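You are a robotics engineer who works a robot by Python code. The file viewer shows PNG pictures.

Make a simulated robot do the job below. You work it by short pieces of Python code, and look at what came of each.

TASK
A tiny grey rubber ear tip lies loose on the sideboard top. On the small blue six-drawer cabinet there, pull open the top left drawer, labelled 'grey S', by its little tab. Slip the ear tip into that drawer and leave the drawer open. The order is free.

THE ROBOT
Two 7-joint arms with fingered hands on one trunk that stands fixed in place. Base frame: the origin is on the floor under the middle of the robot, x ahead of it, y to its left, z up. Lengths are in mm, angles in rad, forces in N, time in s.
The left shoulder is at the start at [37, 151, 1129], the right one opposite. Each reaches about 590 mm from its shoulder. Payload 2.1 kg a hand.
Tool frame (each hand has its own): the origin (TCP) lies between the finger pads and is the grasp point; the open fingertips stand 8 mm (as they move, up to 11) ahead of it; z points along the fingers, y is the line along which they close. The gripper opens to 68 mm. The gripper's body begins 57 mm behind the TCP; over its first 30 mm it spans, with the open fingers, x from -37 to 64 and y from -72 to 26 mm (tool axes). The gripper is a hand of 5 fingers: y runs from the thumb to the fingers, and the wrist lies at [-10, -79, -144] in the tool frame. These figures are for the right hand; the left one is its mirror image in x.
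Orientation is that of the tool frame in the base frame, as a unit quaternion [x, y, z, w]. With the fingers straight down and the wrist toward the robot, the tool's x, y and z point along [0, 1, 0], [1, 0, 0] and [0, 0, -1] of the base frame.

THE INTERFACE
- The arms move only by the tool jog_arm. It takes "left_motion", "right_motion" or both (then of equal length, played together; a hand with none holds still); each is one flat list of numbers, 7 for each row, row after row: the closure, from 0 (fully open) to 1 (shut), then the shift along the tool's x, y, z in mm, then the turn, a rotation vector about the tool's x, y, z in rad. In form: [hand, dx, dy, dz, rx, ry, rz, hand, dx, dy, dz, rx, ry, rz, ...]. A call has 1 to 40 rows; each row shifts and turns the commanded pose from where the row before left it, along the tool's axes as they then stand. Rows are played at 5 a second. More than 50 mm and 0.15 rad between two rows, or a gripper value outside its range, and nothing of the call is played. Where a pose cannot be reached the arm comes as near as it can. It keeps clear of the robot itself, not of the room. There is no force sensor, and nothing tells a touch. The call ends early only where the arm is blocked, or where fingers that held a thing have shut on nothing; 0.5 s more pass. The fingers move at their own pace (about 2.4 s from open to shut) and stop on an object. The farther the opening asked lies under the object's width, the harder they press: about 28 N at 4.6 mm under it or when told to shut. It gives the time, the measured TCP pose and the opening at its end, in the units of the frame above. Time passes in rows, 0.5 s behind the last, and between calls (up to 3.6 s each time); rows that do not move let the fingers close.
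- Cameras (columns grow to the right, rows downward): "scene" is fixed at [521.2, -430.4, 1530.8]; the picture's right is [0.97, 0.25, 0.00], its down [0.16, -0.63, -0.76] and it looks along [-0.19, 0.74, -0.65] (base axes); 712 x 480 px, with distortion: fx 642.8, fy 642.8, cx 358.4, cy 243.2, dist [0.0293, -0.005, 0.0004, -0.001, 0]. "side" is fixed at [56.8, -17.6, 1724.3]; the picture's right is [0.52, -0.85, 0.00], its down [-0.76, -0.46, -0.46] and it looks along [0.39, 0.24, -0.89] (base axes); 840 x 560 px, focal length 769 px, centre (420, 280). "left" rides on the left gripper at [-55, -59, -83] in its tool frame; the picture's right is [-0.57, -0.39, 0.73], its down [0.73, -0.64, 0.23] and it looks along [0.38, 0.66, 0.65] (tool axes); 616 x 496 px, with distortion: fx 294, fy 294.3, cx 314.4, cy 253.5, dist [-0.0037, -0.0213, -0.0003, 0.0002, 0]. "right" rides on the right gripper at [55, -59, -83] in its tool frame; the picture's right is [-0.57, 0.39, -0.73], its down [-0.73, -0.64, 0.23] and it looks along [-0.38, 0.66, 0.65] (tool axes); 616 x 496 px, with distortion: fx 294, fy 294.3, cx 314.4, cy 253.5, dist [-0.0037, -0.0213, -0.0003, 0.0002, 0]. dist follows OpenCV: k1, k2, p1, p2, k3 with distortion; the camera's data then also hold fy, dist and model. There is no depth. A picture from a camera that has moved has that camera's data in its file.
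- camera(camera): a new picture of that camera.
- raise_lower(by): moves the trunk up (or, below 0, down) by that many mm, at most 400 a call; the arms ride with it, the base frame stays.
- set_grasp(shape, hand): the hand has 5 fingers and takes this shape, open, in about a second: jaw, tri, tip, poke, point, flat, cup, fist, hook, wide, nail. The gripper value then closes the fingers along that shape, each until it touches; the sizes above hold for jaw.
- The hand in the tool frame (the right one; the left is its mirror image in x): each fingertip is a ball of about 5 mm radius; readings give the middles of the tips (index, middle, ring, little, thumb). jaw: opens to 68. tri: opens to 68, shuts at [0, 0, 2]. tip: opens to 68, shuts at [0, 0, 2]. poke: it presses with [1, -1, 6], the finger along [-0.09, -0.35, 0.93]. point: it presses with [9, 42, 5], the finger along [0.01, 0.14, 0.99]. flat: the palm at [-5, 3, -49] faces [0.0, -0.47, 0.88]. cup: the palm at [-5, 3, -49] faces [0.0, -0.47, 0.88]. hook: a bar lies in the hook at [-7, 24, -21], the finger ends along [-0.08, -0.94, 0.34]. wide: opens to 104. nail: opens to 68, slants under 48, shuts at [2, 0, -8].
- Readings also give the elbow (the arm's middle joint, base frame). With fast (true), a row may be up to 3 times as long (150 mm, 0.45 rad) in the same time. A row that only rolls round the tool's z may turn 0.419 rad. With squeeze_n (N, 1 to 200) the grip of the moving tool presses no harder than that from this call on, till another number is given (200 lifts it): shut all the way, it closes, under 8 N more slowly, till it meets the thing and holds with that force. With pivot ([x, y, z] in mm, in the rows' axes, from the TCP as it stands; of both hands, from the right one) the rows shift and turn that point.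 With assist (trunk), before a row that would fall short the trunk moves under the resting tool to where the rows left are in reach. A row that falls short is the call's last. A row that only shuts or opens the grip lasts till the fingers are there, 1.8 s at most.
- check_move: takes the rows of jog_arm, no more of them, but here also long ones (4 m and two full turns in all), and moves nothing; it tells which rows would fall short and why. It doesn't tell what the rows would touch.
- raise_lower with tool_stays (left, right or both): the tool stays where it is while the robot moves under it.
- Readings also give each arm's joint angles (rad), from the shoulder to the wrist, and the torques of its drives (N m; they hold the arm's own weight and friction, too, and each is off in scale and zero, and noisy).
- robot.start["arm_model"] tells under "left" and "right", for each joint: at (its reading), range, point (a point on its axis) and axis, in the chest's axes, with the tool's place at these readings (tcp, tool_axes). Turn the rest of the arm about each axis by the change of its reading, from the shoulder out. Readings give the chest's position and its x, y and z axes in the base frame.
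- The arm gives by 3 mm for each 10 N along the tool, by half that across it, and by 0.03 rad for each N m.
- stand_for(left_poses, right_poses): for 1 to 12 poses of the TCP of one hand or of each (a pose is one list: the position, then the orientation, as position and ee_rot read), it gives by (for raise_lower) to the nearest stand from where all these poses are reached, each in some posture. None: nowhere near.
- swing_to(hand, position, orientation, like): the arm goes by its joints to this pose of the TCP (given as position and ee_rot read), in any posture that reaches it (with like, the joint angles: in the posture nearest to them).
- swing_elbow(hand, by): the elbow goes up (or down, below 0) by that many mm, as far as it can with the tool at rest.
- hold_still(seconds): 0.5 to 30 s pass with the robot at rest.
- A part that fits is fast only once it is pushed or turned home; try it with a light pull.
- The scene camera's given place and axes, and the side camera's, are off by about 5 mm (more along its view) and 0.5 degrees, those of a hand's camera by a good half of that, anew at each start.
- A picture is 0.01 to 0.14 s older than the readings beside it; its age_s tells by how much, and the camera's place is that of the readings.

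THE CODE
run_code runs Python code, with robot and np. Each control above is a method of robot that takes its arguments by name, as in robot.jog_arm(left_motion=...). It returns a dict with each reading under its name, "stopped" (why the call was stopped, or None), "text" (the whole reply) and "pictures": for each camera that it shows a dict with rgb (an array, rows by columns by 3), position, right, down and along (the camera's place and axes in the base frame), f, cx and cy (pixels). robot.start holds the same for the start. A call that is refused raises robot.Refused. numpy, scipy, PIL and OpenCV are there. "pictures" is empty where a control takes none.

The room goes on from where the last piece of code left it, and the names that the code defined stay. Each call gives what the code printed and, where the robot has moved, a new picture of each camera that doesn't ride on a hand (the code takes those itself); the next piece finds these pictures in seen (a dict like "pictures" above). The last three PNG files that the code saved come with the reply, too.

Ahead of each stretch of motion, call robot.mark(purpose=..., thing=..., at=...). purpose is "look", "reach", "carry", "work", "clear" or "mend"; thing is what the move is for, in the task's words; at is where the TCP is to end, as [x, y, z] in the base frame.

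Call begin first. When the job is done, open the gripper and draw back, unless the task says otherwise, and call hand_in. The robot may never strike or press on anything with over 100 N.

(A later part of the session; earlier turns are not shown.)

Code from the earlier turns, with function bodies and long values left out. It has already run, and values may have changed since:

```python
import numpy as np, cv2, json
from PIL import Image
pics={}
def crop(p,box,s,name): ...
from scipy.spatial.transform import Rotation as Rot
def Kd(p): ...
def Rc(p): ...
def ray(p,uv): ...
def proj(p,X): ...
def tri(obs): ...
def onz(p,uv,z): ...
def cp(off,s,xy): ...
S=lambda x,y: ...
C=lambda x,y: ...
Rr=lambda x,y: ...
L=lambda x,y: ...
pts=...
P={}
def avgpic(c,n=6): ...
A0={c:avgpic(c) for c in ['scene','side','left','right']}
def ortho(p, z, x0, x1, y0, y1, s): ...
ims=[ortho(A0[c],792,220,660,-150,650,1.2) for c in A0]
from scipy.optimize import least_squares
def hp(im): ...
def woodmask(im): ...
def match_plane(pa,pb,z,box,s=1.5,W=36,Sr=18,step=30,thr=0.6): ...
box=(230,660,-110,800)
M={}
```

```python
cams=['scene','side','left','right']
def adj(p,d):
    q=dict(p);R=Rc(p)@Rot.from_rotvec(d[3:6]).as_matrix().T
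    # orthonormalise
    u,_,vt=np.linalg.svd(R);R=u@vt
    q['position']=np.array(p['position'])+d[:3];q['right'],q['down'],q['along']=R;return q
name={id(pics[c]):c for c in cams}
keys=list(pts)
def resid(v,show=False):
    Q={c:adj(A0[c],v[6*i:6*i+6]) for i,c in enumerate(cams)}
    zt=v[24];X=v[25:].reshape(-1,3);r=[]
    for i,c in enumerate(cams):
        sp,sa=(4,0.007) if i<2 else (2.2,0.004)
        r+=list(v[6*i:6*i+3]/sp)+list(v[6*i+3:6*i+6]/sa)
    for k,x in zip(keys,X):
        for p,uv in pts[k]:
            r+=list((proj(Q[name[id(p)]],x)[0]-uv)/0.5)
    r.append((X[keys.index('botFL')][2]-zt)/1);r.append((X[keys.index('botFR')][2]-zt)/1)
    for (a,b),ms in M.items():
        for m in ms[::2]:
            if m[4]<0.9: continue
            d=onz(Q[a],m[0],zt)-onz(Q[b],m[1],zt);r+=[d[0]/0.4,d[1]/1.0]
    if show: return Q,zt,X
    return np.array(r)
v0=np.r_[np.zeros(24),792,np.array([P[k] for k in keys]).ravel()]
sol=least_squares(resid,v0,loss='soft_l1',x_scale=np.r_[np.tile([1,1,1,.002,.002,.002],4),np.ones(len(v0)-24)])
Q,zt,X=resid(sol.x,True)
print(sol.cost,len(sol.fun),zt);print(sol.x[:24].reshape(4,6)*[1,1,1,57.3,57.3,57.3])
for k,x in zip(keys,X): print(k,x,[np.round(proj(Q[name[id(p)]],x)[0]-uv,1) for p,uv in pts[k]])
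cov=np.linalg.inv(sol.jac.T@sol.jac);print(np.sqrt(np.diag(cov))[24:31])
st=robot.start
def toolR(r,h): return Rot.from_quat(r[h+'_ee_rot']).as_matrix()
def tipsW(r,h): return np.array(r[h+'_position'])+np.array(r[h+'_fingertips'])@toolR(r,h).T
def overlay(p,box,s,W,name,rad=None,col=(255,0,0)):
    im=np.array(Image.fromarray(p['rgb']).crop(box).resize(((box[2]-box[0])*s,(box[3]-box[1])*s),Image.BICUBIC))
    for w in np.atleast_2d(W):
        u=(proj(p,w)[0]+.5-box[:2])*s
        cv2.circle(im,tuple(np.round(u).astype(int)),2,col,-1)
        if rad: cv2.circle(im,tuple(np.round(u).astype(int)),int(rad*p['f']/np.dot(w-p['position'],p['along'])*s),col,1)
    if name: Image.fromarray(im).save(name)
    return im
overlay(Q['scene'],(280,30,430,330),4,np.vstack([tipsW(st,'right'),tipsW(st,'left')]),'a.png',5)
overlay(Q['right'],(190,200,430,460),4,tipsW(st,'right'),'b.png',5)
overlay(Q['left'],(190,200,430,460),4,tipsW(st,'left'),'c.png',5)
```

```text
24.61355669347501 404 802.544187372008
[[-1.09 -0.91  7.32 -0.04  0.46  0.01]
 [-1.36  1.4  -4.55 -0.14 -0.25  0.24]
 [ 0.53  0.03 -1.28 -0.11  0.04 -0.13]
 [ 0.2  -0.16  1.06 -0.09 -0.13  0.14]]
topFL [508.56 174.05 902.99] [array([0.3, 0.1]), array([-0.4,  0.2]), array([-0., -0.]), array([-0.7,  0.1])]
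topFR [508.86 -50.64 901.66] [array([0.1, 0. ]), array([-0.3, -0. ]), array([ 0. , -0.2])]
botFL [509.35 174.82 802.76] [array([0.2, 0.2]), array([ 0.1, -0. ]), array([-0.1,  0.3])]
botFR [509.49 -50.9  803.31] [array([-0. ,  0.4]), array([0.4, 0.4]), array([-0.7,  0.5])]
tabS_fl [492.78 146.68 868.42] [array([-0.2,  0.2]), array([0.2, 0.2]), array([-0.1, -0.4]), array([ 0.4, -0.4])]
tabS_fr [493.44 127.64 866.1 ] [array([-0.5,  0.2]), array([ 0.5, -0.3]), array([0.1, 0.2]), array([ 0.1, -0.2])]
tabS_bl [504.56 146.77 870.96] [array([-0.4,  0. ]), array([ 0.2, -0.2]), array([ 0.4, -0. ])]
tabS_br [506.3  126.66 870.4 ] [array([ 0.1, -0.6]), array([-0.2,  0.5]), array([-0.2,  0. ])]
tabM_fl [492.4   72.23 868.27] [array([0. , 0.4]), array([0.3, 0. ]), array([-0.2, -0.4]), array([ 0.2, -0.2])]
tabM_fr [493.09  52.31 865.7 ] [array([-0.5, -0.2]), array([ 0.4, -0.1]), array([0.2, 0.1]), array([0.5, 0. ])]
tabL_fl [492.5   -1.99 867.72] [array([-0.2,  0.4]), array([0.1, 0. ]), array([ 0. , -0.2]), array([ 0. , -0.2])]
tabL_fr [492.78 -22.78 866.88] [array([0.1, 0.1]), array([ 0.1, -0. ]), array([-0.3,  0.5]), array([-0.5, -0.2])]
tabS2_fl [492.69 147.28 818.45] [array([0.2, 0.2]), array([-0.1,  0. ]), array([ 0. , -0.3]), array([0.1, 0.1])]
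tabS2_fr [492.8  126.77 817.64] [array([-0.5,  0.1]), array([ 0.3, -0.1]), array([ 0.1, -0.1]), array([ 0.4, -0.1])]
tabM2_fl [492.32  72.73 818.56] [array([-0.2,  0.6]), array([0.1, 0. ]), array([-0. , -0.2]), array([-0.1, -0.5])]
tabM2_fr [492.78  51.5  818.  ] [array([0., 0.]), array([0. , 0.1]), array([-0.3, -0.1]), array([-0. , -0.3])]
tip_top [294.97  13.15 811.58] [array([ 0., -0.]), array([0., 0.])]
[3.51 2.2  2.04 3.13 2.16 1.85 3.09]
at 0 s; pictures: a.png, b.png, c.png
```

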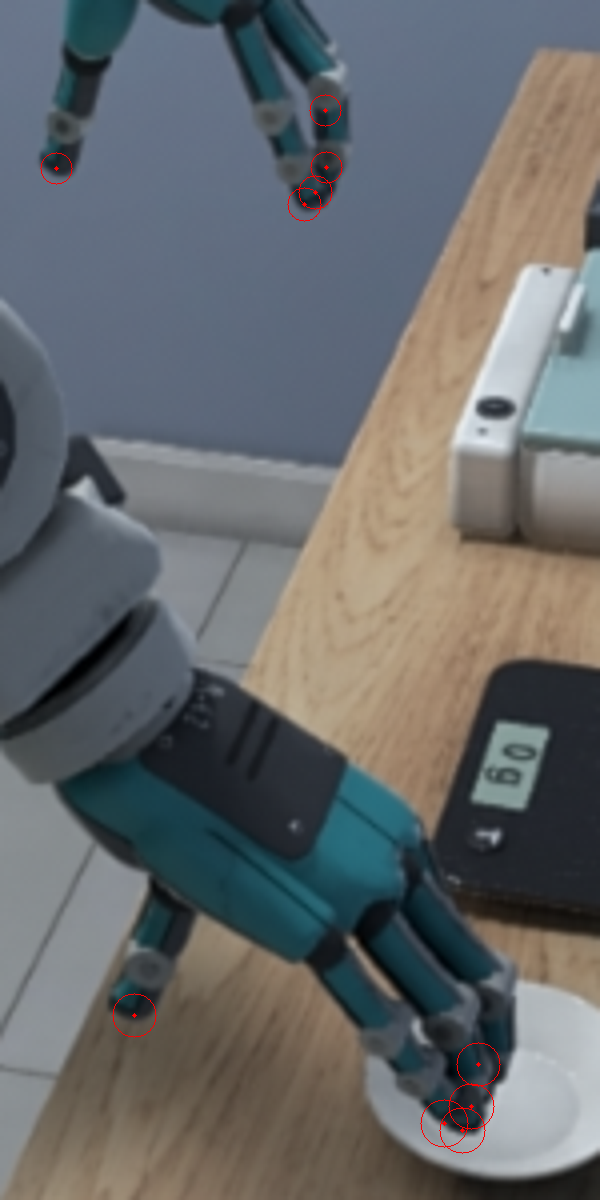

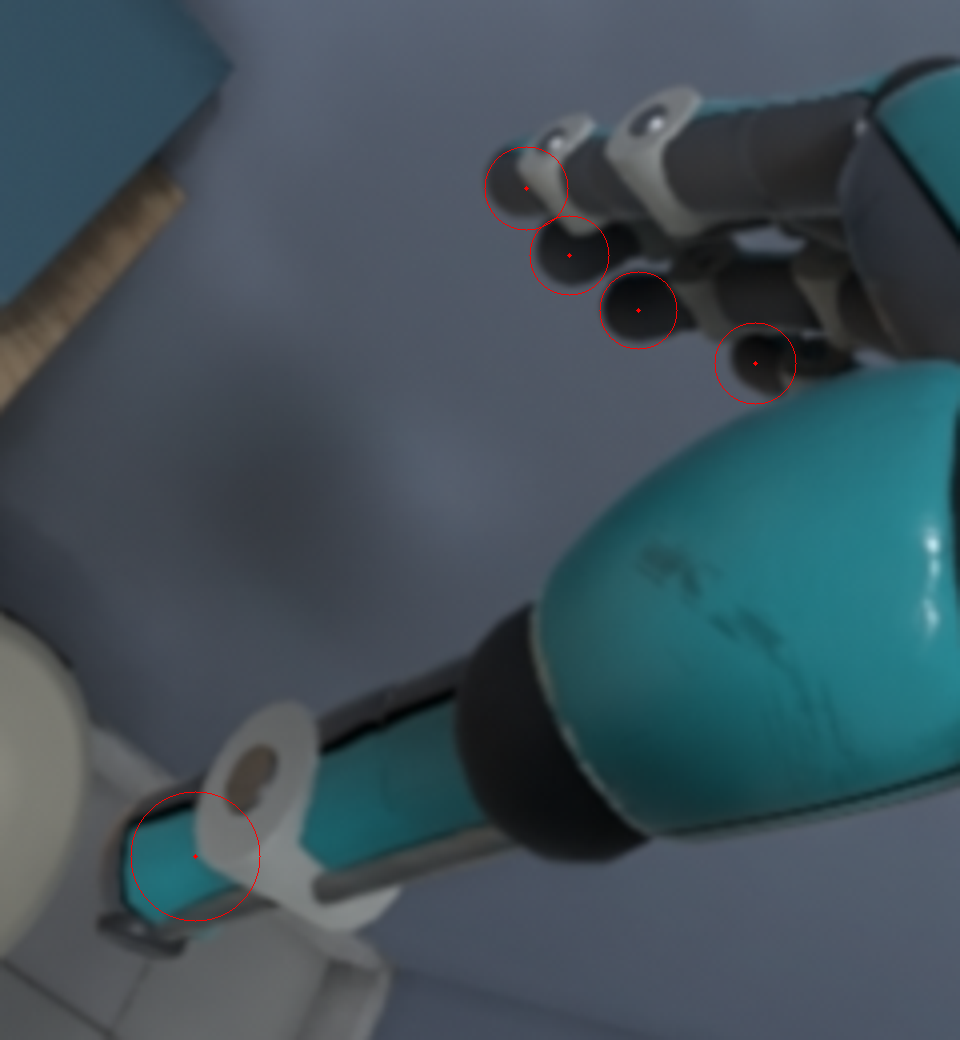

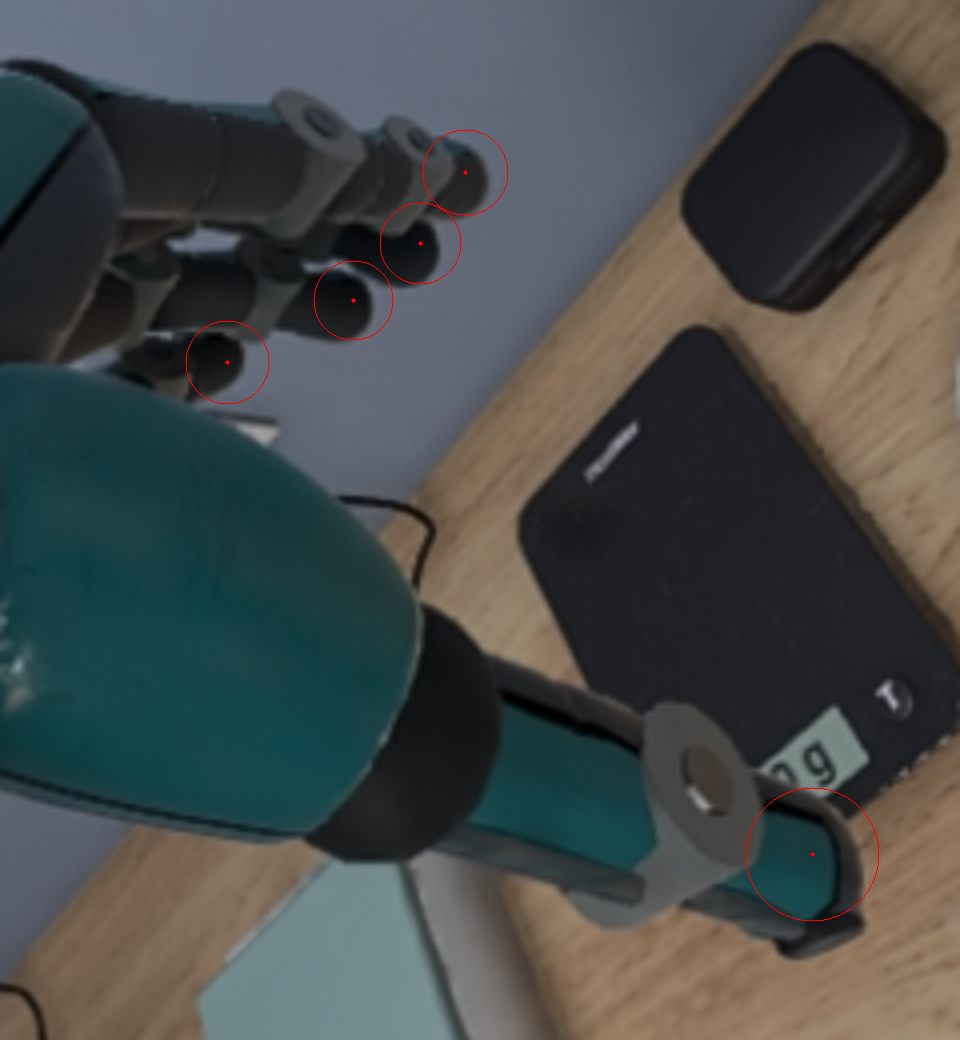

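```python
from scipy.spatial.transform import Slerp
print('back corner',onz(Q['side'],(524.5,167.5),902.3),onz(Q['left'],cp((390,10),5,(22,722)),902.3),onz(Q['left'],cp((390,10),5,(540,62)),902.3))
def Ryz(y,z):
    z=np.array(z,float);z/=np.linalg.norm(z);y=np.array(y,float);y-=z*(y@z);y/=np.linalg.norm(y)
    return np.stack([np.cross(y,z),y,z],1)
def Rside(th): t=np.radians(th);return Ryz([0,1,0],[np.cos(t),0,-np.sin(t)])
def Rdown(yaw): t=np.radians(yaw);return Ryz([np.cos(t),np.sin(t),0],[0,0,-1])
def pose(p,R): return [float(a) for a in p]+[float(a) for a in Rot.from_matrix(R).as_quat()]
def rows_from(p0,R0,seq):
    out=[];p=np.array(p0,float);R=R0
    for g,p1,R1 in seq:
        out+= [float(g)]+[float(a) for a in R.T@(np.array(p1)-p)]+[float(a) for a in Rot.from_matrix(R.T@R1).as_rotvec()]
        p=np.array(p1,float);R=R1
    return out
def ease(n): t=np.arange(1,n+1)/n;return 0.5-0.5*np.cos(np.pi*t)
def bez(ctrl,s):
    c=[np.array(a,float) for a in ctrl]
    while len(c)>1: c=[a*(1-s)+b*s for a,b in zip(c[:-1],c[1:])]
    return c[0]
def path(ctrl,R0,R1,g0,g1,n,rend=1.0):
    sl=Slerp([0,1],Rot.from_matrix([R0,R1]))
    return [(g0+(g1-g0)*min(1,s/rend),bez(ctrl,s),sl(min(1,s/rend)).as_matrix()) for s in ease(n)]
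p0=np.array(st['left_position']);R0=toolR(st,'left')
for nm,ps in {'side45':[pose([500,137,865],Rside(45)),pose([430,137,865],Rside(45))],
              'side35':[pose([500,137,865],Rside(35)),pose([430,137,865],Rside(35))],
              'flip':[pose([500,137,867],Ryz([0,0,-1],[1,0,0])),pose([430,137,867],Ryz([0,0,-1],[1,0,0]))],
              'tip':[pose([295,13,803],Rdown(0)),pose([478,137,865],Rdown(0))]}.items():
    print(nm,robot.stand_for(left_poses=ps)['text'])
for R1 in [Rside(45),Rside(35),Ryz([0,0,-1],[1,0,0])]:
    g=np.array([500,137,865.]);pre=g-45*R1[:,2]
    seq=path([p0,pre-80*R1[:,2],pre],R0,R1,0,0.45,20)+[(0.45,g,R1),(0.45,g-[70,0,0],R1),(0.45,g-[90,0,-20],R1),(0.45,[295,13,850],Rdown(0)),(0.45,[295,13,803],Rdown(0)),(0.45,[400,100,940],Rdown(0)),(0.45,[478,137,930],Rdown(0)),(0.45,[478,137,865],Rdown(0))]
    print(robot.check_move(left_motion=rows_from(p0,R0,seq))['text'])
```

```text
back corner [630.17 173.43 902.3 ] [631.56 174.59 902.3 ] [629.6  -51.15 902.3 ]
side45 by: -200.0
side35 by: -200.0
flip by: -100.0
tip by: -200.0
every row is in reach
left fingertips at the last pose, as now bent (base frame): [[515.0, 133.0, 864.0], [516.0, 144.0, 863.0], [516.0, 155.0, 866.0], [514.0, 164.0, 878.0], [438.0, 136.0, 865.0]]
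every row is in reach
left fingertips at the last pose, as now bent (base frame): [[516.0, 133.0, 864.0], [517.0, 144.0, 863.0], [517.0, 155.0, 866.0], [515.0, 165.0, 878.0], [439.0, 137.0, 864.0]]
left hand would fall short: row 22, 23, 24, 25, 26 (row 22: the arm would meet the robot's body; short by 20.0 mm and 0.0 rad; another posture of the arm reaches the last pose; with assist the robot looks for a place from which the rows are in reach)
left fingertips at the last pose, as now bent (base frame): [[515.0, 133.0, 864.0], [516.0, 144.0, 863.0], [516.0, 155.0, 866.0], [514.0, 165.0, 878.0], [438.0, 137.0, 865.0]]
at 0 s; pictures: scene, side
```

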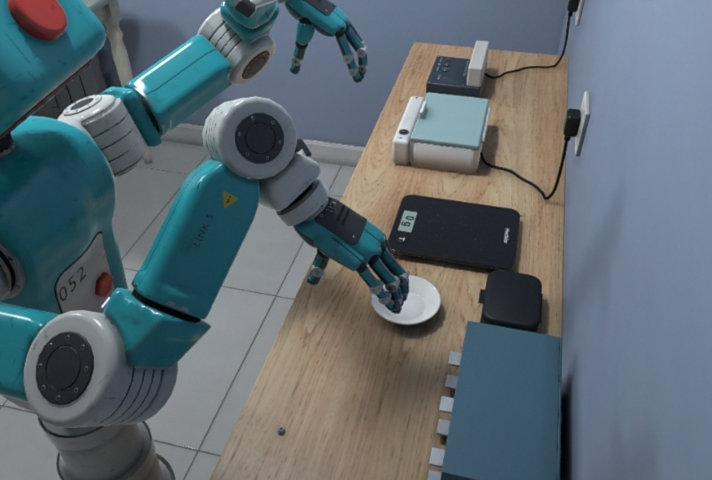

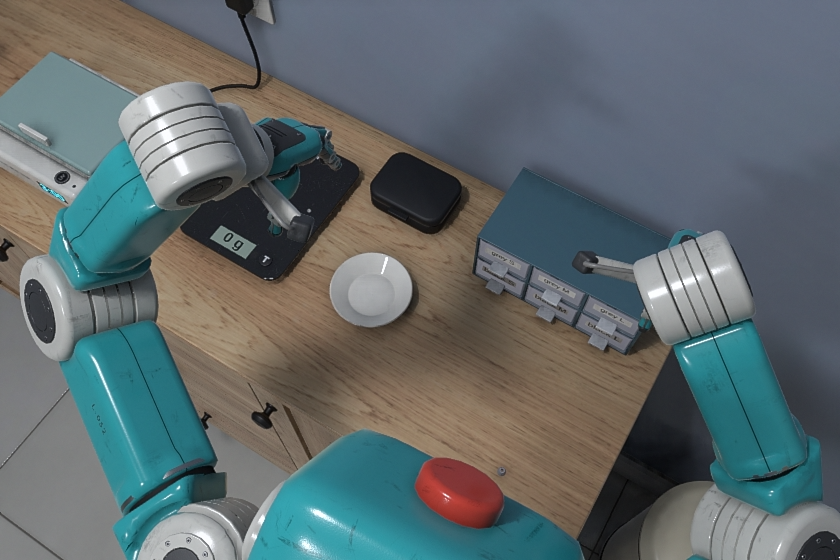

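```python
AM=st['arm_model']
def fk(h,q,r):
    m=AM[h];R=np.eye(3);t=np.zeros(3);J=[]
    for a,p,q0,qi in zip(m['axis'],m['point'],m['at'],q):
        a=np.array(a)/np.linalg.norm(a);p=np.array(p);J.append(R@p+t)
        Ri=Rot.from_rotvec(a*(qi-q0)).as_matrix();t=R@(p-Ri@p)+t;R=R@Ri
    Cx=np.array(r['chest axes']).T;c=np.array(r['chest position'])
    return Cx@(R@np.array(m['tcp'])+t)+c,Cx@R@np.array(m['tool_axes']).T,np.array(J)@Cx.T+c
def ik(h,p,R,q0,r):
    rg=np.array(AM[h]['range'])
    def f(q):
        a,b,_=fk(h,q,r);return np.r_[a-p,200*Rot.from_matrix(R.T@b).as_rotvec(),1.0*(q-q0)]
    s=least_squares(f,np.clip(q0,rg[:,0]+1e-3,rg[:,1]-1e-3),bounds=(rg[:,0],rg[:,1]));return s.x,np.linalg.norm(s.fun[:6])
print(fk('left',st['left_joint angles'],st))
R1=Rside(45);g=np.array([500,137,865.]);pre=g-45*R1[:,2]
seq=path([p0,pre-80*R1[:,2],pre],R0,R1,0,0.45,12)+[(0,g,R1),(0,g-[65,0,0],R1)]+path([g-[65,0,0],[295,13,850]],R1,Rdown(0),0,0,6)+[(0,[295,13,803],Rdown(0))]+path([[295,13,850],[478,137,930]],Rdown(0),Rdown(0),0,0,5)+[(0,[478,137,865],Rdown(0))]
q=np.array(st['left_joint angles'])
for _,p,R in seq:
    q,e=ik('left',np.array(p,float),R,q,st);J=fk('left',q,st)[2];print(np.round(p),q,round(e,1),'elbow',np.round(J[3]),'wrist',np.round(J[5]))
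for ps in [[pose([295,13,803],Rdown(0))],[pose([478,137,865],Rdown(0))],[pose([500,137,865],Rside(45))],[pose([430,137,865],Rside(45))]]:
    print(robot.stand_for(left_poses=ps)['text'],'| right',robot.stand_for(right_poses=ps)['text'])
```

```text
(array([ 298.33,  241.23, 1203.41]), array([[-0.,  1.,  0.],
       [ 1.,  0.,  0.],
       [ 0.,  0., -1.]]), array([[  36.56,   92.2 , 1128.69],
       [  36.57,  151.4 , 1128.71],
       [  64.67,  209.82, 1137.83],
       [ 141.07,  337.8 , 1180.53],
       [ 174.79,  323.63, 1239.45],
       [ 218.66,  250.96, 1347.03],
       [ 251.96,  251.03, 1303.22]]))
[ 307.  238. 1193.] [ 1.92  1.11 -0.86  1.83  1.49 -1.97  0.67] 0.0 elbow [ 142.  339. 1175.] wrist [ 226.  247. 1336.]
[ 317.  228. 1169.] [ 1.83  1.15 -0.88  1.95  1.44 -1.87  0.81] 0.0 elbow [ 138.  343. 1164.] wrist [ 231.  235. 1309.]
[ 334.  213. 1133.] [ 1.7   1.18 -0.93  2.09  1.32 -1.75  1.03] 0.0 elbow [ 137.  346. 1150.] wrist [ 240.  217. 1268.]
[ 354.  196. 1089.] [ 1.56  1.16 -1.01  2.19  1.09 -1.65  1.32] 0.0 elbow [ 145.  343. 1133.] wrist [ 252.  193. 1219.]
[ 376.  178. 1044.] [ 1.41  1.06 -1.11  2.22  0.8  -1.64  1.64] 0.0 elbow [ 162.  331. 1110.] wrist [ 267.  166. 1166.]
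[ 399.  163. 1001.] [ 1.28  0.92 -1.2   2.14  0.53 -1.66  1.92] 0.0 elbow [ 181.  311. 1083.] wrist [ 283.  138. 1116.]
[419. 151. 965.] [ 1.18  0.77 -1.25  1.98  0.33 -1.69  2.16] 0.0 elbow [ 195.  286. 1058.] wrist [ 301.  113. 1073.]
[437. 144. 937.] [ 1.11  0.63 -1.28  1.8   0.19 -1.7   2.36] 0.0 elbow [ 205.  260. 1038.] wrist [ 319.   92. 1039.]
[450. 139. 917.] [ 1.07  0.51 -1.27  1.61  0.11 -1.69  2.51] 0.0 elbow [ 211.  237. 1025.] wrist [ 335.   76. 1016.]
[460. 137. 905.] [ 1.05  0.42 -1.26  1.46  0.07 -1.68  2.63] 0.0 elbow [ 215.  218. 1018.] wrist [ 348.   65. 1001.]
[466. 137. 899.] [ 1.05  0.36 -1.25  1.36  0.05 -1.67  2.7 ] 0.0 elbow [ 217.  206. 1015.] wrist [356.  60. 994.]
[468. 137. 897.] [ 1.05  0.34 -1.24  1.32  0.04 -1.66  2.72] 0.0 elbow [ 218.  202. 1015.] wrist [359.  58. 992.]
[500. 137. 865.] [ 1.08  0.15 -1.26  0.85  0.02 -1.38  2.74] 0.0 elbow [ 226.  161. 1017.] wrist [391.  58. 960.]
[435. 137. 865.] [ 0.93  0.4  -1.28  1.45 -0.02 -1.71  2.82] 0.0 elbow [200. 213. 996.] wrist [326.  58. 960.]
[426. 129. 864.] [ 0.93  0.43 -1.32  1.54 -0.01 -1.71  2.75] 0.0 elbow [198. 220. 996.] wrist [313.  57. 960.]
[400. 106. 861.] [ 0.94  0.5  -1.43  1.73  0.01 -1.71  2.57] 0.0 elbow [ 194.  234. 1000.] wrist [282.  54. 963.]
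[365.  75. 858.] [ 1.    0.55 -1.55  1.92  0.07 -1.67  2.3 ] 0.0 elbow [ 196.  243. 1008.] wrist [249.  50. 972.]
[330.  44. 854.] [ 1.07  0.53 -1.66  2.03  0.19 -1.62  2.01] 0.0 elbow [ 204.  240. 1018.] wrist [228.  41. 983.]
[304.  21. 851.] [ 1.13  0.48 -1.71  2.07  0.31 -1.58  1.8 ] 0.0 elbow [ 214.  229. 1024.] wrist [218.  29. 991.]
[295.  13. 850.] [ 1.15  0.45 -1.73  2.07  0.36 -1.56  1.72] 0.0 elbow [ 217.  224. 1026.] wrist [216.  23. 994.]
[295  13 803] [ 1.06  0.42 -1.8   1.9   0.24 -1.43  1.75] 0.0 elbow [ 208.  217. 1007.] wrist [216.  23. 947.]
[312.  25. 858.] [ 1.2   0.5  -1.7   2.05  0.41 -1.5   1.67] 0.0 elbow [ 218.  234. 1037.] wrist [ 233.   35. 1002.]
[358.  56. 878.] [ 1.29  0.61 -1.64  1.95  0.54 -1.34  1.5 ] 0.0 elbow [ 217.  256. 1059.] wrist [ 279.   66. 1022.]
[415.  94. 902.] [ 1.38  0.66 -1.58  1.71  0.73 -1.16  1.24] 0.0 elbow [ 218.  266. 1079.] wrist [ 336.  104. 1046.]
[461. 125. 922.] [ 1.44  0.64 -1.53  1.43  0.9  -1.05  0.96] 0.0 elbow [ 224.  261. 1091.] wrist [ 381.  135. 1066.]
[478. 137. 930.] [ 1.46  0.6  -1.51  1.29  0.97 -1.01  0.84] 0.0 elbow [ 228.  255. 1094.] wrist [ 399.  147. 1074.]
[478 137 865] [ 1.32  0.53 -1.55  1.13  0.88 -0.83  0.87] 0.0 elbow [ 227.  240. 1064.] wrist [ 399.  147. 1009.]
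by: 0.0 | right by: 0.0
by: -200.0 | right by: None
by: -200.0 | right by: None
by: -100.0 | right by: -200.0
at 0 s; pictures: scene, side
```

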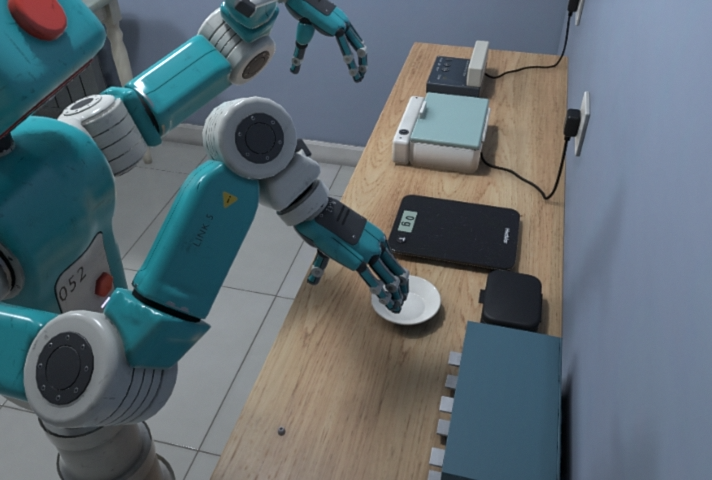

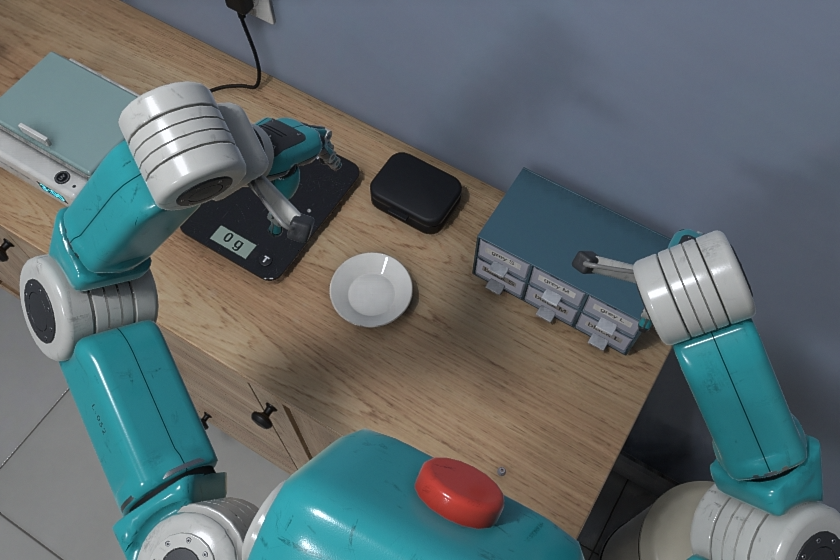

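```python
Rt=Rside(50);g=np.array([500,137,866.]);pre=g-45*Rt[:,2]
robot.mark(purpose="reach",thing="tab of the top left drawer 'grey S'",at=[float(a) for a in g])
r=robot.set_grasp(shape='tip',hand='left');print(r['text'])
cmd={'p':p0.copy(),'R':R0.copy()}
log=[]
def go(seq,**kw):
    rows=rows_from(cmd['p'],cmd['R'],seq)
    a=np.array(rows).reshape(-1,7);print('rows',len(a),'max',np.linalg.norm(a[:,1:4],axis=1).max().round(1),np.linalg.norm(a[:,4:],axis=1).max().round(3))
    r=robot.jog_arm(left_motion=rows,**kw)
    cmd['p']=np.array(seq[-1][1],float);cmd['R']=seq[-1][2]
    print('stopped',r['stopped']);print('\n'.join(l for l in r['text'].split('\n') if not l.startswith('right')))
    print('err',np.array(r['left_position'])-cmd['p'],Rot.from_matrix(toolR(r,'left')@cmd['R'].T).as_rotvec()*57.3)
    log.append(r);return r
seq=path([p0,pre-80*Rt[:,2],pre],R0,Rt,0,0.45,20)
print(robot.check_move(left_motion=rows_from(p0,R0,seq+[(0.45,g,Rt),(0.45,g-[90,0,0],Rt)]))['text'])
r1=go(seq)
A1={c:avgpic(c) for c in ['scene','side','left','right']}
crop(A1['left'],(0,0,616,496),2,'a.png');Image.fromarray(A1['right']['rgb']).save('b.png')
```

```text
time_s: 0.9
left_position: [302.8, 241.3, 1202.0]
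left_ee_rot: [0.707, 0.707, -0.002, 0.0]
left_opening: 65.5
left_shape: tip
left_fingertips: [[0.0, 37.7, 2.1], [5.5, -2.4, -28.6], [16.8, -5.1, -32.4], [24.5, -6.5, -35.1], [-0.1, -38.4, 0.9]]
left_joint angles: [1.963, 1.101, -0.845, 1.798, 1.513, -2.019, 0.628]
left_joint torques: [4.98, -1.86, 2.14, -0.31, -0.1, 0.18, -0.03]
left_elbow: [140.5, 335.8, 1180.9]
right_position: [413.8, -42.0, 1142.7]
right_ee_rot: [0.707, 0.707, -0.001, 0.0]
right_opening: 68.1
right_shape: jaw
right_fingertips: [[4.4, 38.1, 1.9], [-6.8, 38.9, 3.6], [-17.6, 39.1, 0.0], [-27.8, 37.2, -11.8], [-0.1, -39.0, 0.8]]
right_joint angles: [1.698, 0.253, -0.866, 1.461, 0.887, -1.948, 0.86]
right_joint torques: [5.59, -0.27, 2.22, 0.4, -0.13, 0.15, 0.02]
right_elbow: [250.5, -184.6, 1159.7]
trunk travel left (down, up): [-369.0, 534.0]
chest position: [21.6, 2.0, 1129.9]
chest axes: [[0.9968, -0.0001, -0.0795], [0.0, 1.0, -0.0013], [0.0795, 0.0013, 0.9968]]
every row is in reach
left fingertips at the last pose, as now bent (base frame): [[411.0, 175.0, 866.0], [387.0, 135.0, 885.0], [376.0, 132.0, 881.0], [368.0, 131.0, 879.0], [410.0, 98.0, 866.0]]
rows 20 max 32.0 0.132
stopped None
time_s: 5.9
left_position: [470.2, 137.3, 903.6]
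left_ee_rot: [0.0, 0.939, 0.0, 0.343]
left_opening: 36.6
left_shape: tip
left_fingertips: [[-0.5, 22.2, 3.4], [5.9, -2.8, -31.0], [16.8, -6.0, -35.8], [23.4, -5.7, -41.2], [-0.3, -23.7, 2.2]]
left_joint angles: [1.176, 0.367, -1.381, 1.332, 0.25, -1.7, 2.74]
left_joint torques: [8.36, 0.25, 3.05, 0.62, -0.2, -0.17, 0.02]
left_elbow: [229.1, 205.6, 1036.5]
left joints allow a turn about the tool's z of: [2.618, -1.92]
trunk travel left (down, up): [-369.0, 534.0]
chest position: [22.5, 1.2, 1129.3]
chest axes: [[0.9968, 0.0, -0.0805], [0.0, 1.0, -0.0002], [0.0805, 0.0002, 0.9968]]
err [-0.87  0.3   3.13] [ 0.   -0.13 -0.  ]
at 6 s; pictures: scene, side, a.png, b.png
```

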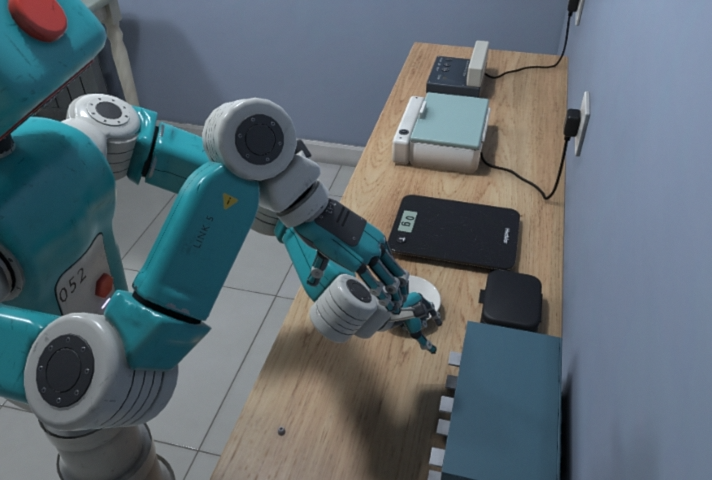

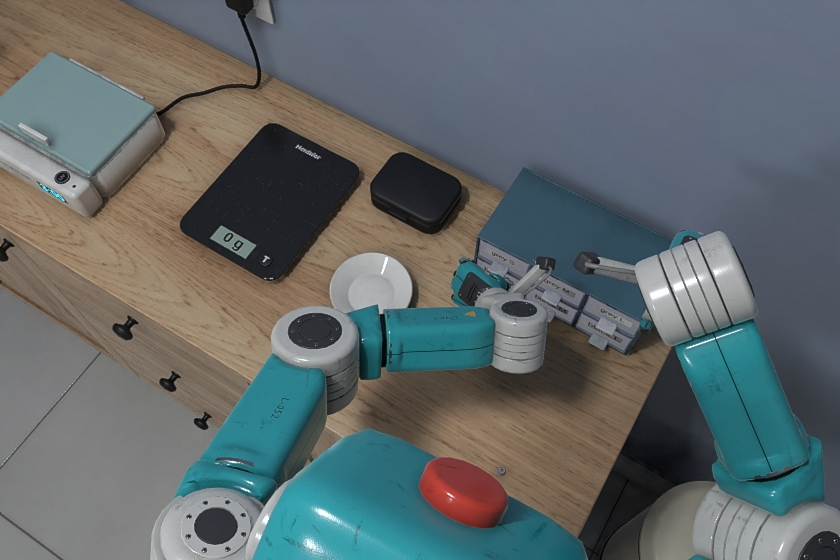

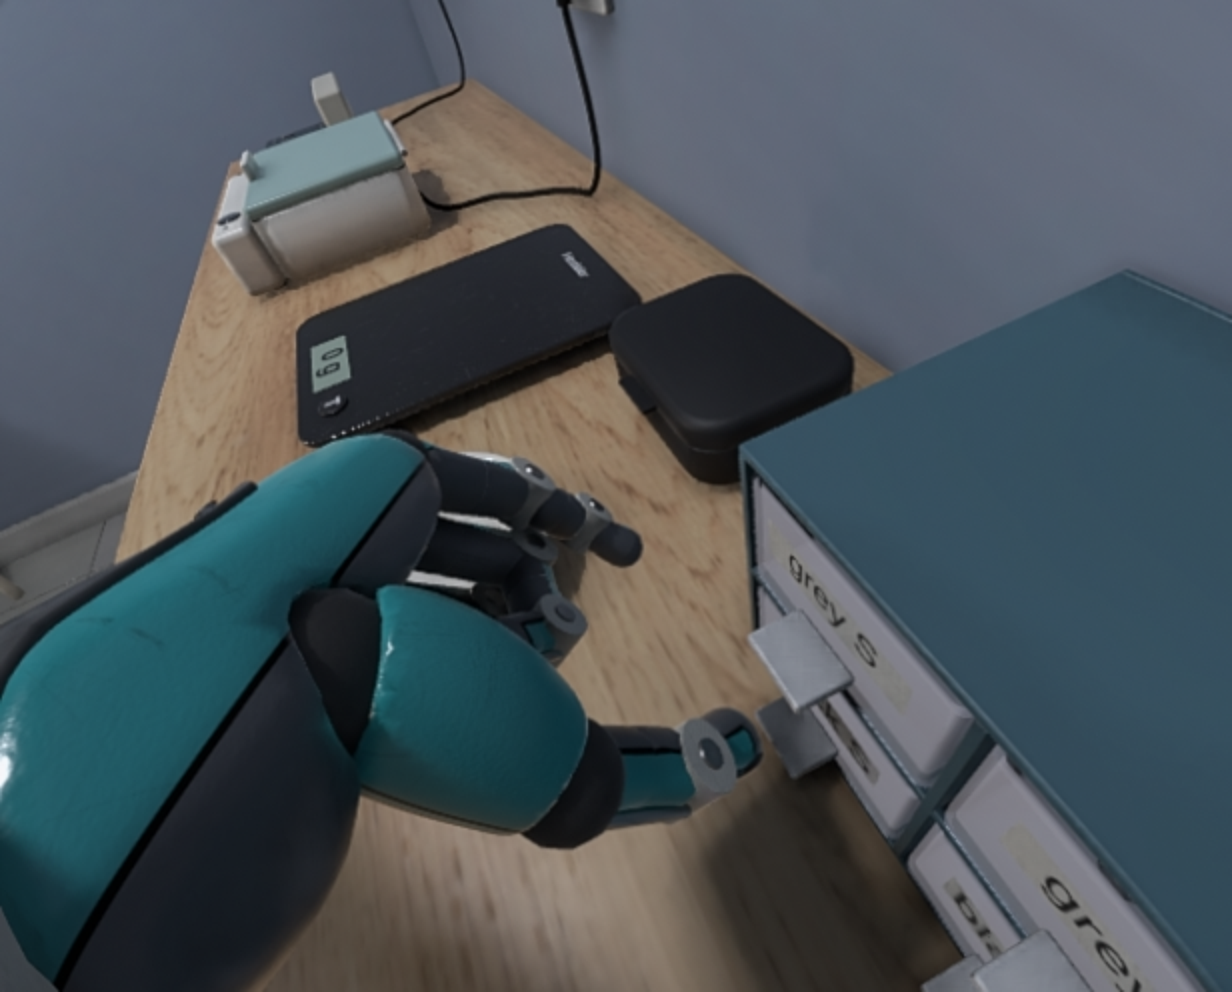

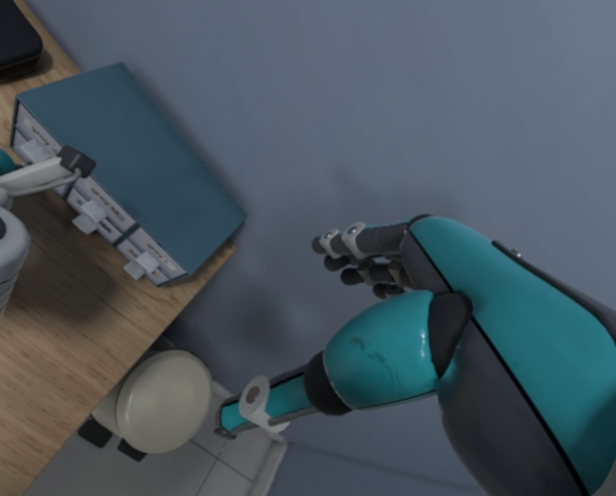

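```python
pl=A0['left'];camT=R0.T@(pl['position']-p0);camR=Rc(pl)@R0
print(camT,camR)
def tool_from_cam(p):
    R=Rc(p).T@camR;u,_,vt=np.linalg.svd(R);R=u@vt
    return p['position']-R@camT,R
print(tool_from_cam(A1['left']),r1['left_position'])
print(robot.camera(camera='left')['text'])
P1=dict(zip(keys,X))
im=overlay(A1['left'],(270,200,520,420),5,np.array([P1[k] for k in keys]),None)
Image.fromarray(im).save('a.png')
overlay(A1['left'],(270,220,440,420),6,tipsW(r1,'left'),'b.png',5)
qs=dict(Q['scene']);qs['rgb']=A1['scene']['rgb']
overlay(qs,(390,290,490,400),10,tipsW(r1,'left'),'c.png',5)
```

```text
[-54.2 -57.  -84.1] [[-0.57 -0.39  0.73]
 [ 0.73 -0.64  0.23]
 [ 0.38  0.66  0.65]]
(array([471.63, 135.44, 902.92]), array([[-0.76, -0.  ,  0.64],
       [ 0.  ,  1.  ,  0.  ],
       [-0.64,  0.  , -0.76]])) [470.2, 137.3, 903.6]
taken
at 6 s; pictures: a.png, b.png, c.png
```

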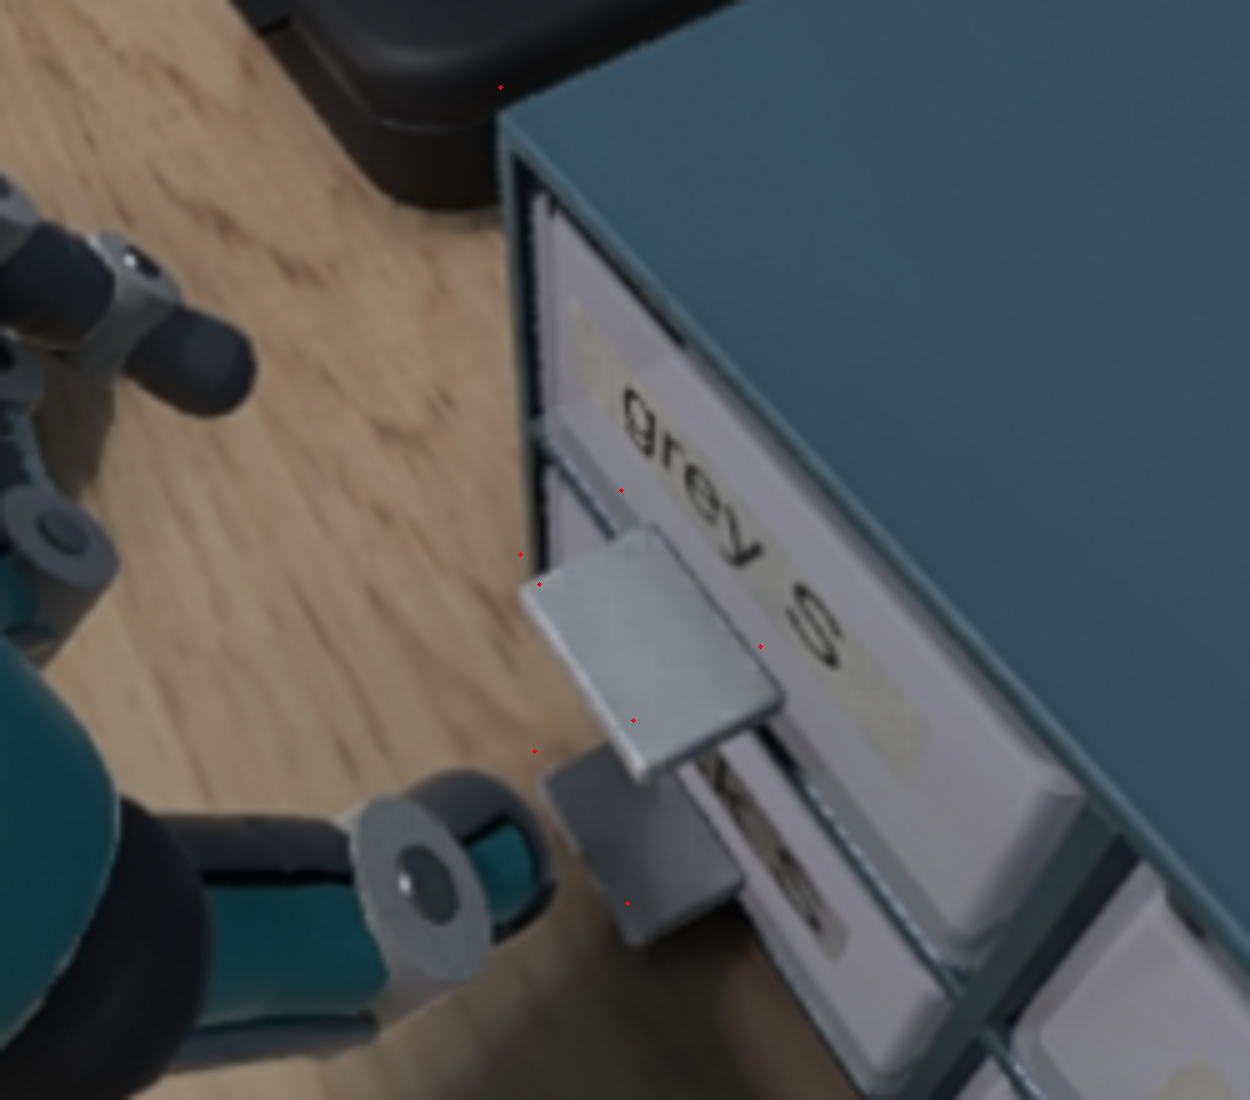

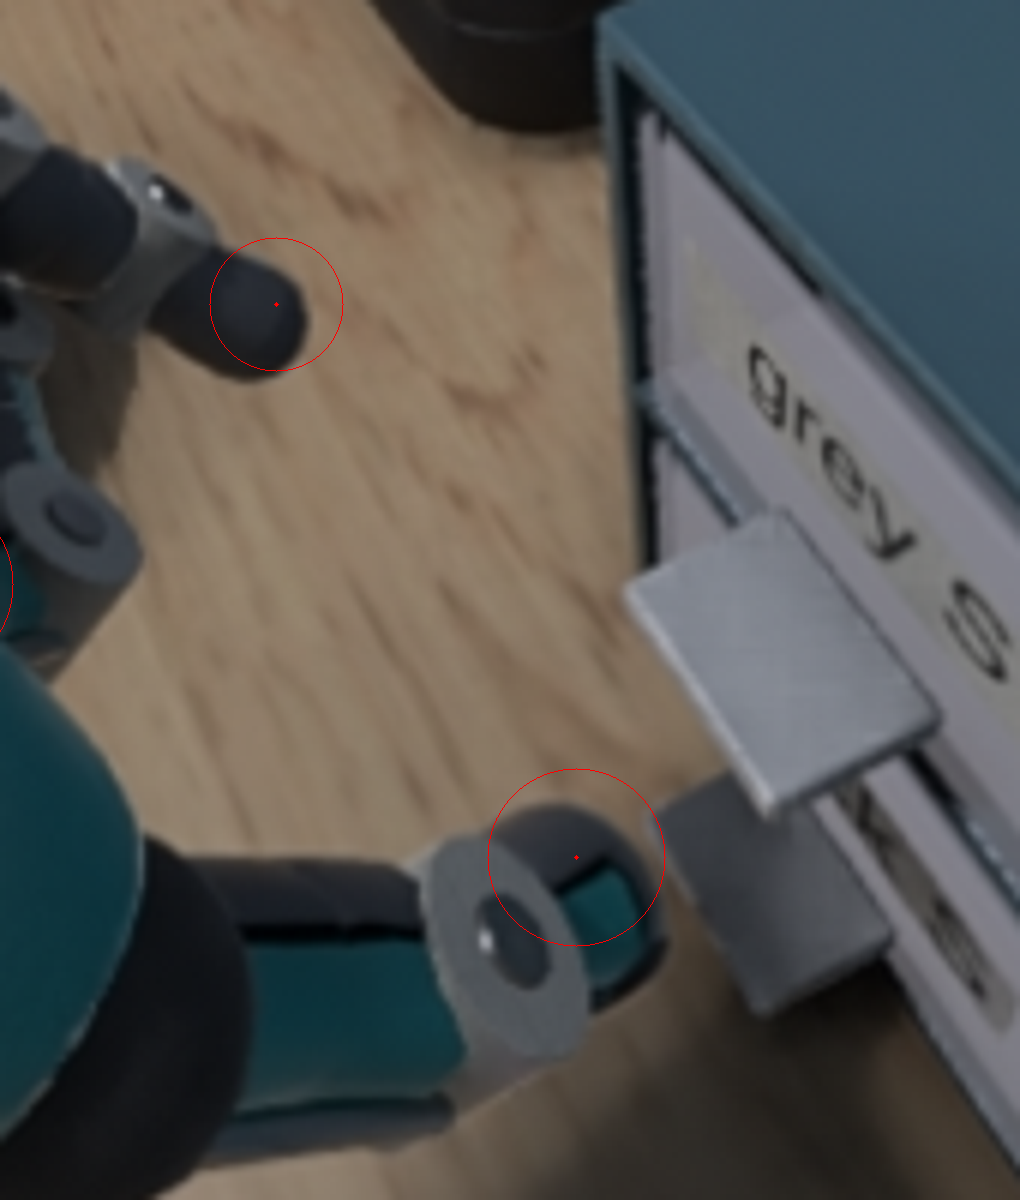

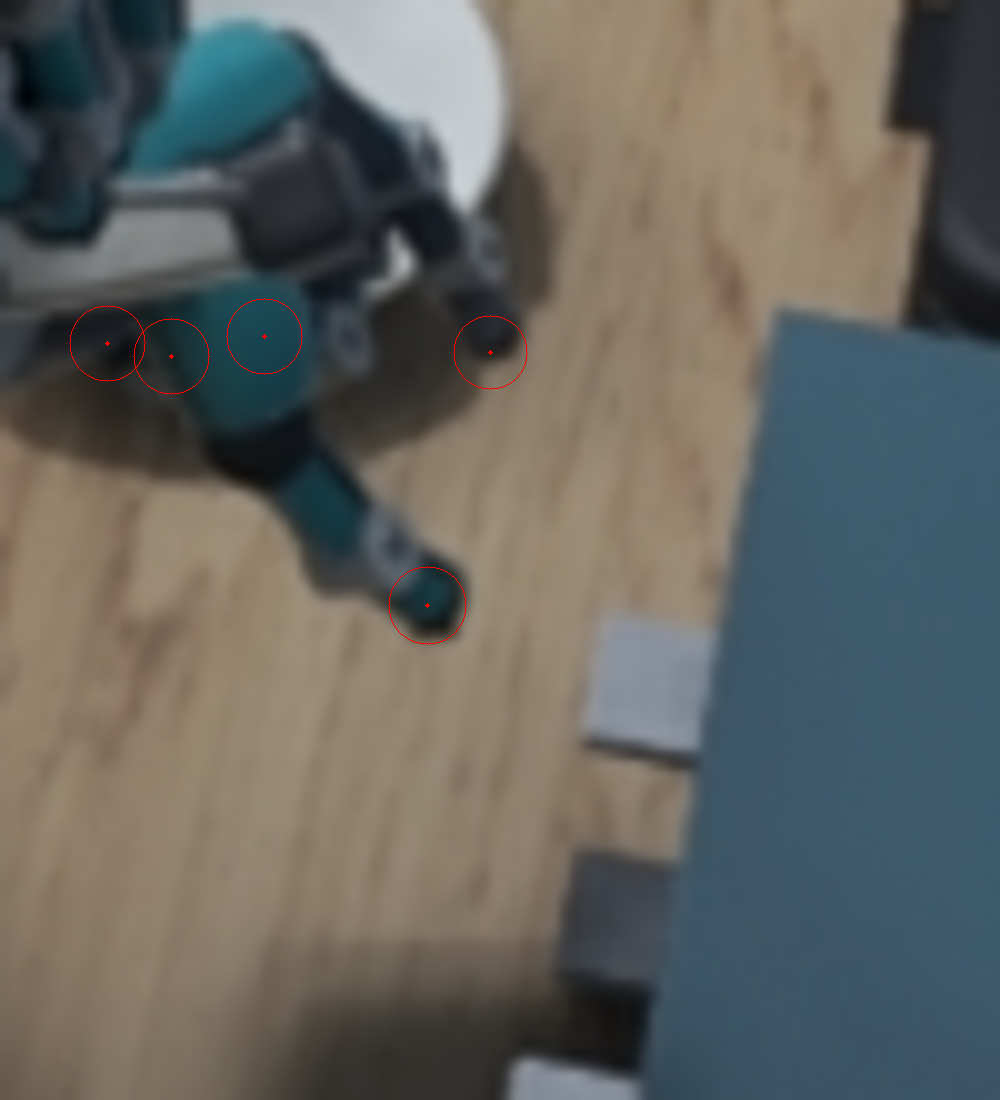

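```python
camT0=np.array([-55,-59,-83.]);u,_,vt=np.linalg.svd(camR);camR0=u@vt
def handcam(pic,p,R,m):
    q=dict(pic);q['position']=p+R@(camT0+m[:3])
    q['right'],q['down'],q['along']=camR0@Rot.from_rotvec(m[3:6]).as_matrix().T@R.T;return q
# observations: view name -> {point: uv}
OBS={c:{} for c in ['scene','side','right','L0','L1']}
for k,o in pts.items():
    for p,uv in o:
        c=name[id(p)];OBS['L0' if c=='left' else c][k]=uv
l1=lambda x,y:cp((270,200),5,(x,y))
OBS['L1']={'topFL':l1(502,113),'tabS_fl':l1(524,589),'tabS_fr':l1(641,773),'tabS_br':l1(783,694),'tabS_bl':l1(648,524),'tabS2_fl':l1(543,780),'tabS2_fr':l1(634,942),'topBL':cp((0,0),2,(1128,269))}
OBS['side']['topBL']=(524.5,167.5);OBS['L0']['topBL']=cp((390,10),5,(22,722));OBS['scene']['topBL']=cp((400,310),6,(972,168))
P1['topBL']=np.array([630.5,174,902.3])
HV={'L0':(A0['left'],st),'L1':(A1['left'],r1)}
FT=[('L0','L0',i,cp((190,200),4,uv),s) for i,uv,s in [(0,(449,178),1),(1,(402,250),1),(2,(337,305),1),(3,(213,362),1.5),(4,(797,868),3)]]
FT+=[('L1','L1',0,cp((270,220),6,(246,319)),0.8),('L1','L1',4,cp((270,220),6,(570,895)),1.5),
     ('scene','L1',4,cp((390,290),10,(430,595)),0.7),('scene','L1',0,cp((390,290),10,(485,328)),0.7),('scene','L0',4,cp((280,30),4,(58,160)),1)]
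PM=[]
for (a,b),ms in M.items():
    PM+=[('L0' if a=='left' else a,'L0' if b=='left' else b,m[0],m[1]) for m in ms[::2] if m[4]>0.9]
for a,pa in [('side',A1['side']),('scene',A1['scene'])]:
    qa=dict(Q[a]);qa['rgb']=pa['rgb']
    ms=match_plane(qa,A1['left'],802,(230,660,-50,450),W=26,step=20,thr=0.85);print(a,len(ms))
    PM+=[(a,'L1',m[0],m[1]) for m in ms]
def bundle(P1,verbose=True):
    ks=list(P1);hv=list(HV);n0=25+6*len(hv)
    def unpack(v):
        V={c:adj(A0[c],v[6*i:6*i+6]) for i,c in enumerate(['scene','side','right'])};T={}
        for i,h in enumerate(hv):
            e=v[25+6*i:31+6*i];pic,r=HV[h]
            T[h]=(np.array(r['left_position'])+e[:3],Rot.from_rotvec(e[3:]).as_matrix()@toolR(r,'left'))
            V[h]=handcam(pic,*T[h],v[18:24])
        return V,T,v[24],dict(zip(ks,v[n0:].reshape(-1,3)))
    grp={}
    for a,b,ua,ub in PM: grp.setdefault((a,b),[]).append(np.r_[ua,ub])
    def nrm(c,uv):
        K,d=Kd(HV[c][0] if c in HV else A0[c]);n=cv2.undistortPoints(np.ascontiguousarray(uv)[:,None,:],K,d)[:,0];return np.c_[n,np.ones(len(n))]
    grp={k:(nrm(k[0],np.array(x)[:,:2]),nrm(k[1],np.array(x)[:,2:])) for k,x in grp.items()}
    def pl(c,n,z): d=n@Rc(c);return c['position']+d*((z-c['position'][2])/d[:,2:3])
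    def f(v):
        V,T,zt,Xs=unpack(v);r=[]
        for i,(sp,sa) in enumerate([(4,.007),(4,.007),(2.5,.005),(2.2,.004)]): r+=list(v[6*i:6*i+3]/sp)+list(v[6*i+3:6*i+6]/sa)
        for i in range(len(hv)): r+=list(v[25+6*i:28+6*i]/0.8)+list(v[28+6*i:31+6*i]/0.003)
        for c,o in OBS.items():
            if o: r+=list(((proj(V[c],[Xs[k] for k in o])-np.array(list(o.values())))/0.5).ravel())
        r+=[Xs['botFL'][2]-zt,Xs['botFR'][2]-zt]
        for c,h,i,uv,s in FT: r+=list((proj(V[c],T[h][0]+T[h][1]@np.array(HV[h][1]['left_fingertips'][i]))[0]-uv)/s)
        for (a,b),(na,nb) in grp.items():
            d=pl(V[a],na,zt)-pl(V[b],nb,zt);r+=list(d[:,0]/0.4)+list(d[:,1]/1.0)
        return np.array(r)
    v0=np.r_[np.zeros(24),802,np.zeros(6*len(hv)),np.array([P1[k] for k in ks]).ravel()]
    sc=np.r_[np.tile([1,1,1,.002,.002,.002],4),1,np.tile([1,1,1,.002,.002,.002],len(hv)),np.ones(3*len(ks))]
    s=least_squares(f,v0,loss='soft_l1',x_scale=sc);V,T,zt,Xs=unpack(s.x)
    if verbose:
        print('cost',s.cost,len(s.fun),'table',zt,'+-',np.sqrt(np.linalg.inv(s.jac.T@s.jac)[24,24]))
        print(np.r_[s.x[:24],s.x[25:n0]].reshape(-1,6)*[1,1,1,57.3,57.3,57.3])
        for k in ks: print(k,Xs[k])
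        for c,h,i,uv,_ in FT: print(c,h,i,proj(V[c],T[h][0]+T[h][1]@np.array(HV[h][1]['left_fingertips'][i]))[0]-uv)
    return V,T,zt,Xs,s.x[18:24]
V,T,zt,Xs,mount=bundle(P1)
print(T['L1'][0])
```

```text
side 8
scene 4
cost 44.08004819622868 482 table 801.6289009888721 +- 1.5164318510222476
[[-1.46 -1.98  5.99 -0.06  0.45 -0.02]
 [-1.25  1.44 -5.95 -0.21 -0.26  0.19]
 [ 0.11 -1.16 -0.04 -0.17 -0.16  0.09]
 [-0.37  1.98  1.93 -0.02 -0.08  0.23]
 [ 0.33 -0.    0.12 -0.08  0.    0.05]
 [-0.22  0.13 -0.12  0.09  0.04 -0.05]]
topFL [508.31 172.28 902.65]
topFR [508.84 -52.18 900.78]
botFL [509.53 173.05 801.81]
botFR [509.55 -52.54 802.41]
tabS_fl [492.7  145.09 867.79]
tabS_fr [493.03 125.5  865.1 ]
tabS_bl [506.8  145.47 867.53]
tabS_br [507.45 124.92 867.16]
tabM_fl [492.48  70.63 867.34]
tabM_fr [493.16  50.72 864.78]
tabL_fl [492.53  -3.56 866.84]
tabL_fr [492.8  -24.33 866.01]
tabS2_fl [493.11 145.73 817.43]
tabS2_fr [492.67 124.87 816.95]
tabM2_fl [492.41  71.06 817.73]
tabM2_fr [492.86  49.85 817.15]
tip_top [295.16  11.71 810.61]
topBL [630.36 173.23 901.32]
L0 L0 0 [-0.37 -0.69]
L0 L0 1 [ 0.23 -0.96]
L0 L0 2 [-0.21 -0.51]
L0 L0 3 [-0.92  0.8 ]
L0 L0 4 [-2.76 -1.76]
L1 L1 0 [2.79 1.49]
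L1 L1 4 [-0.29  0.86]
scene L1 4 [-0.26 -0.46]
scene L1 0 [0.57 0.91]
scene L0 4 [-0.02  0.35]
[469.98 137.43 903.48]
at 6 s; pictures: none, as the robot has not moved
```

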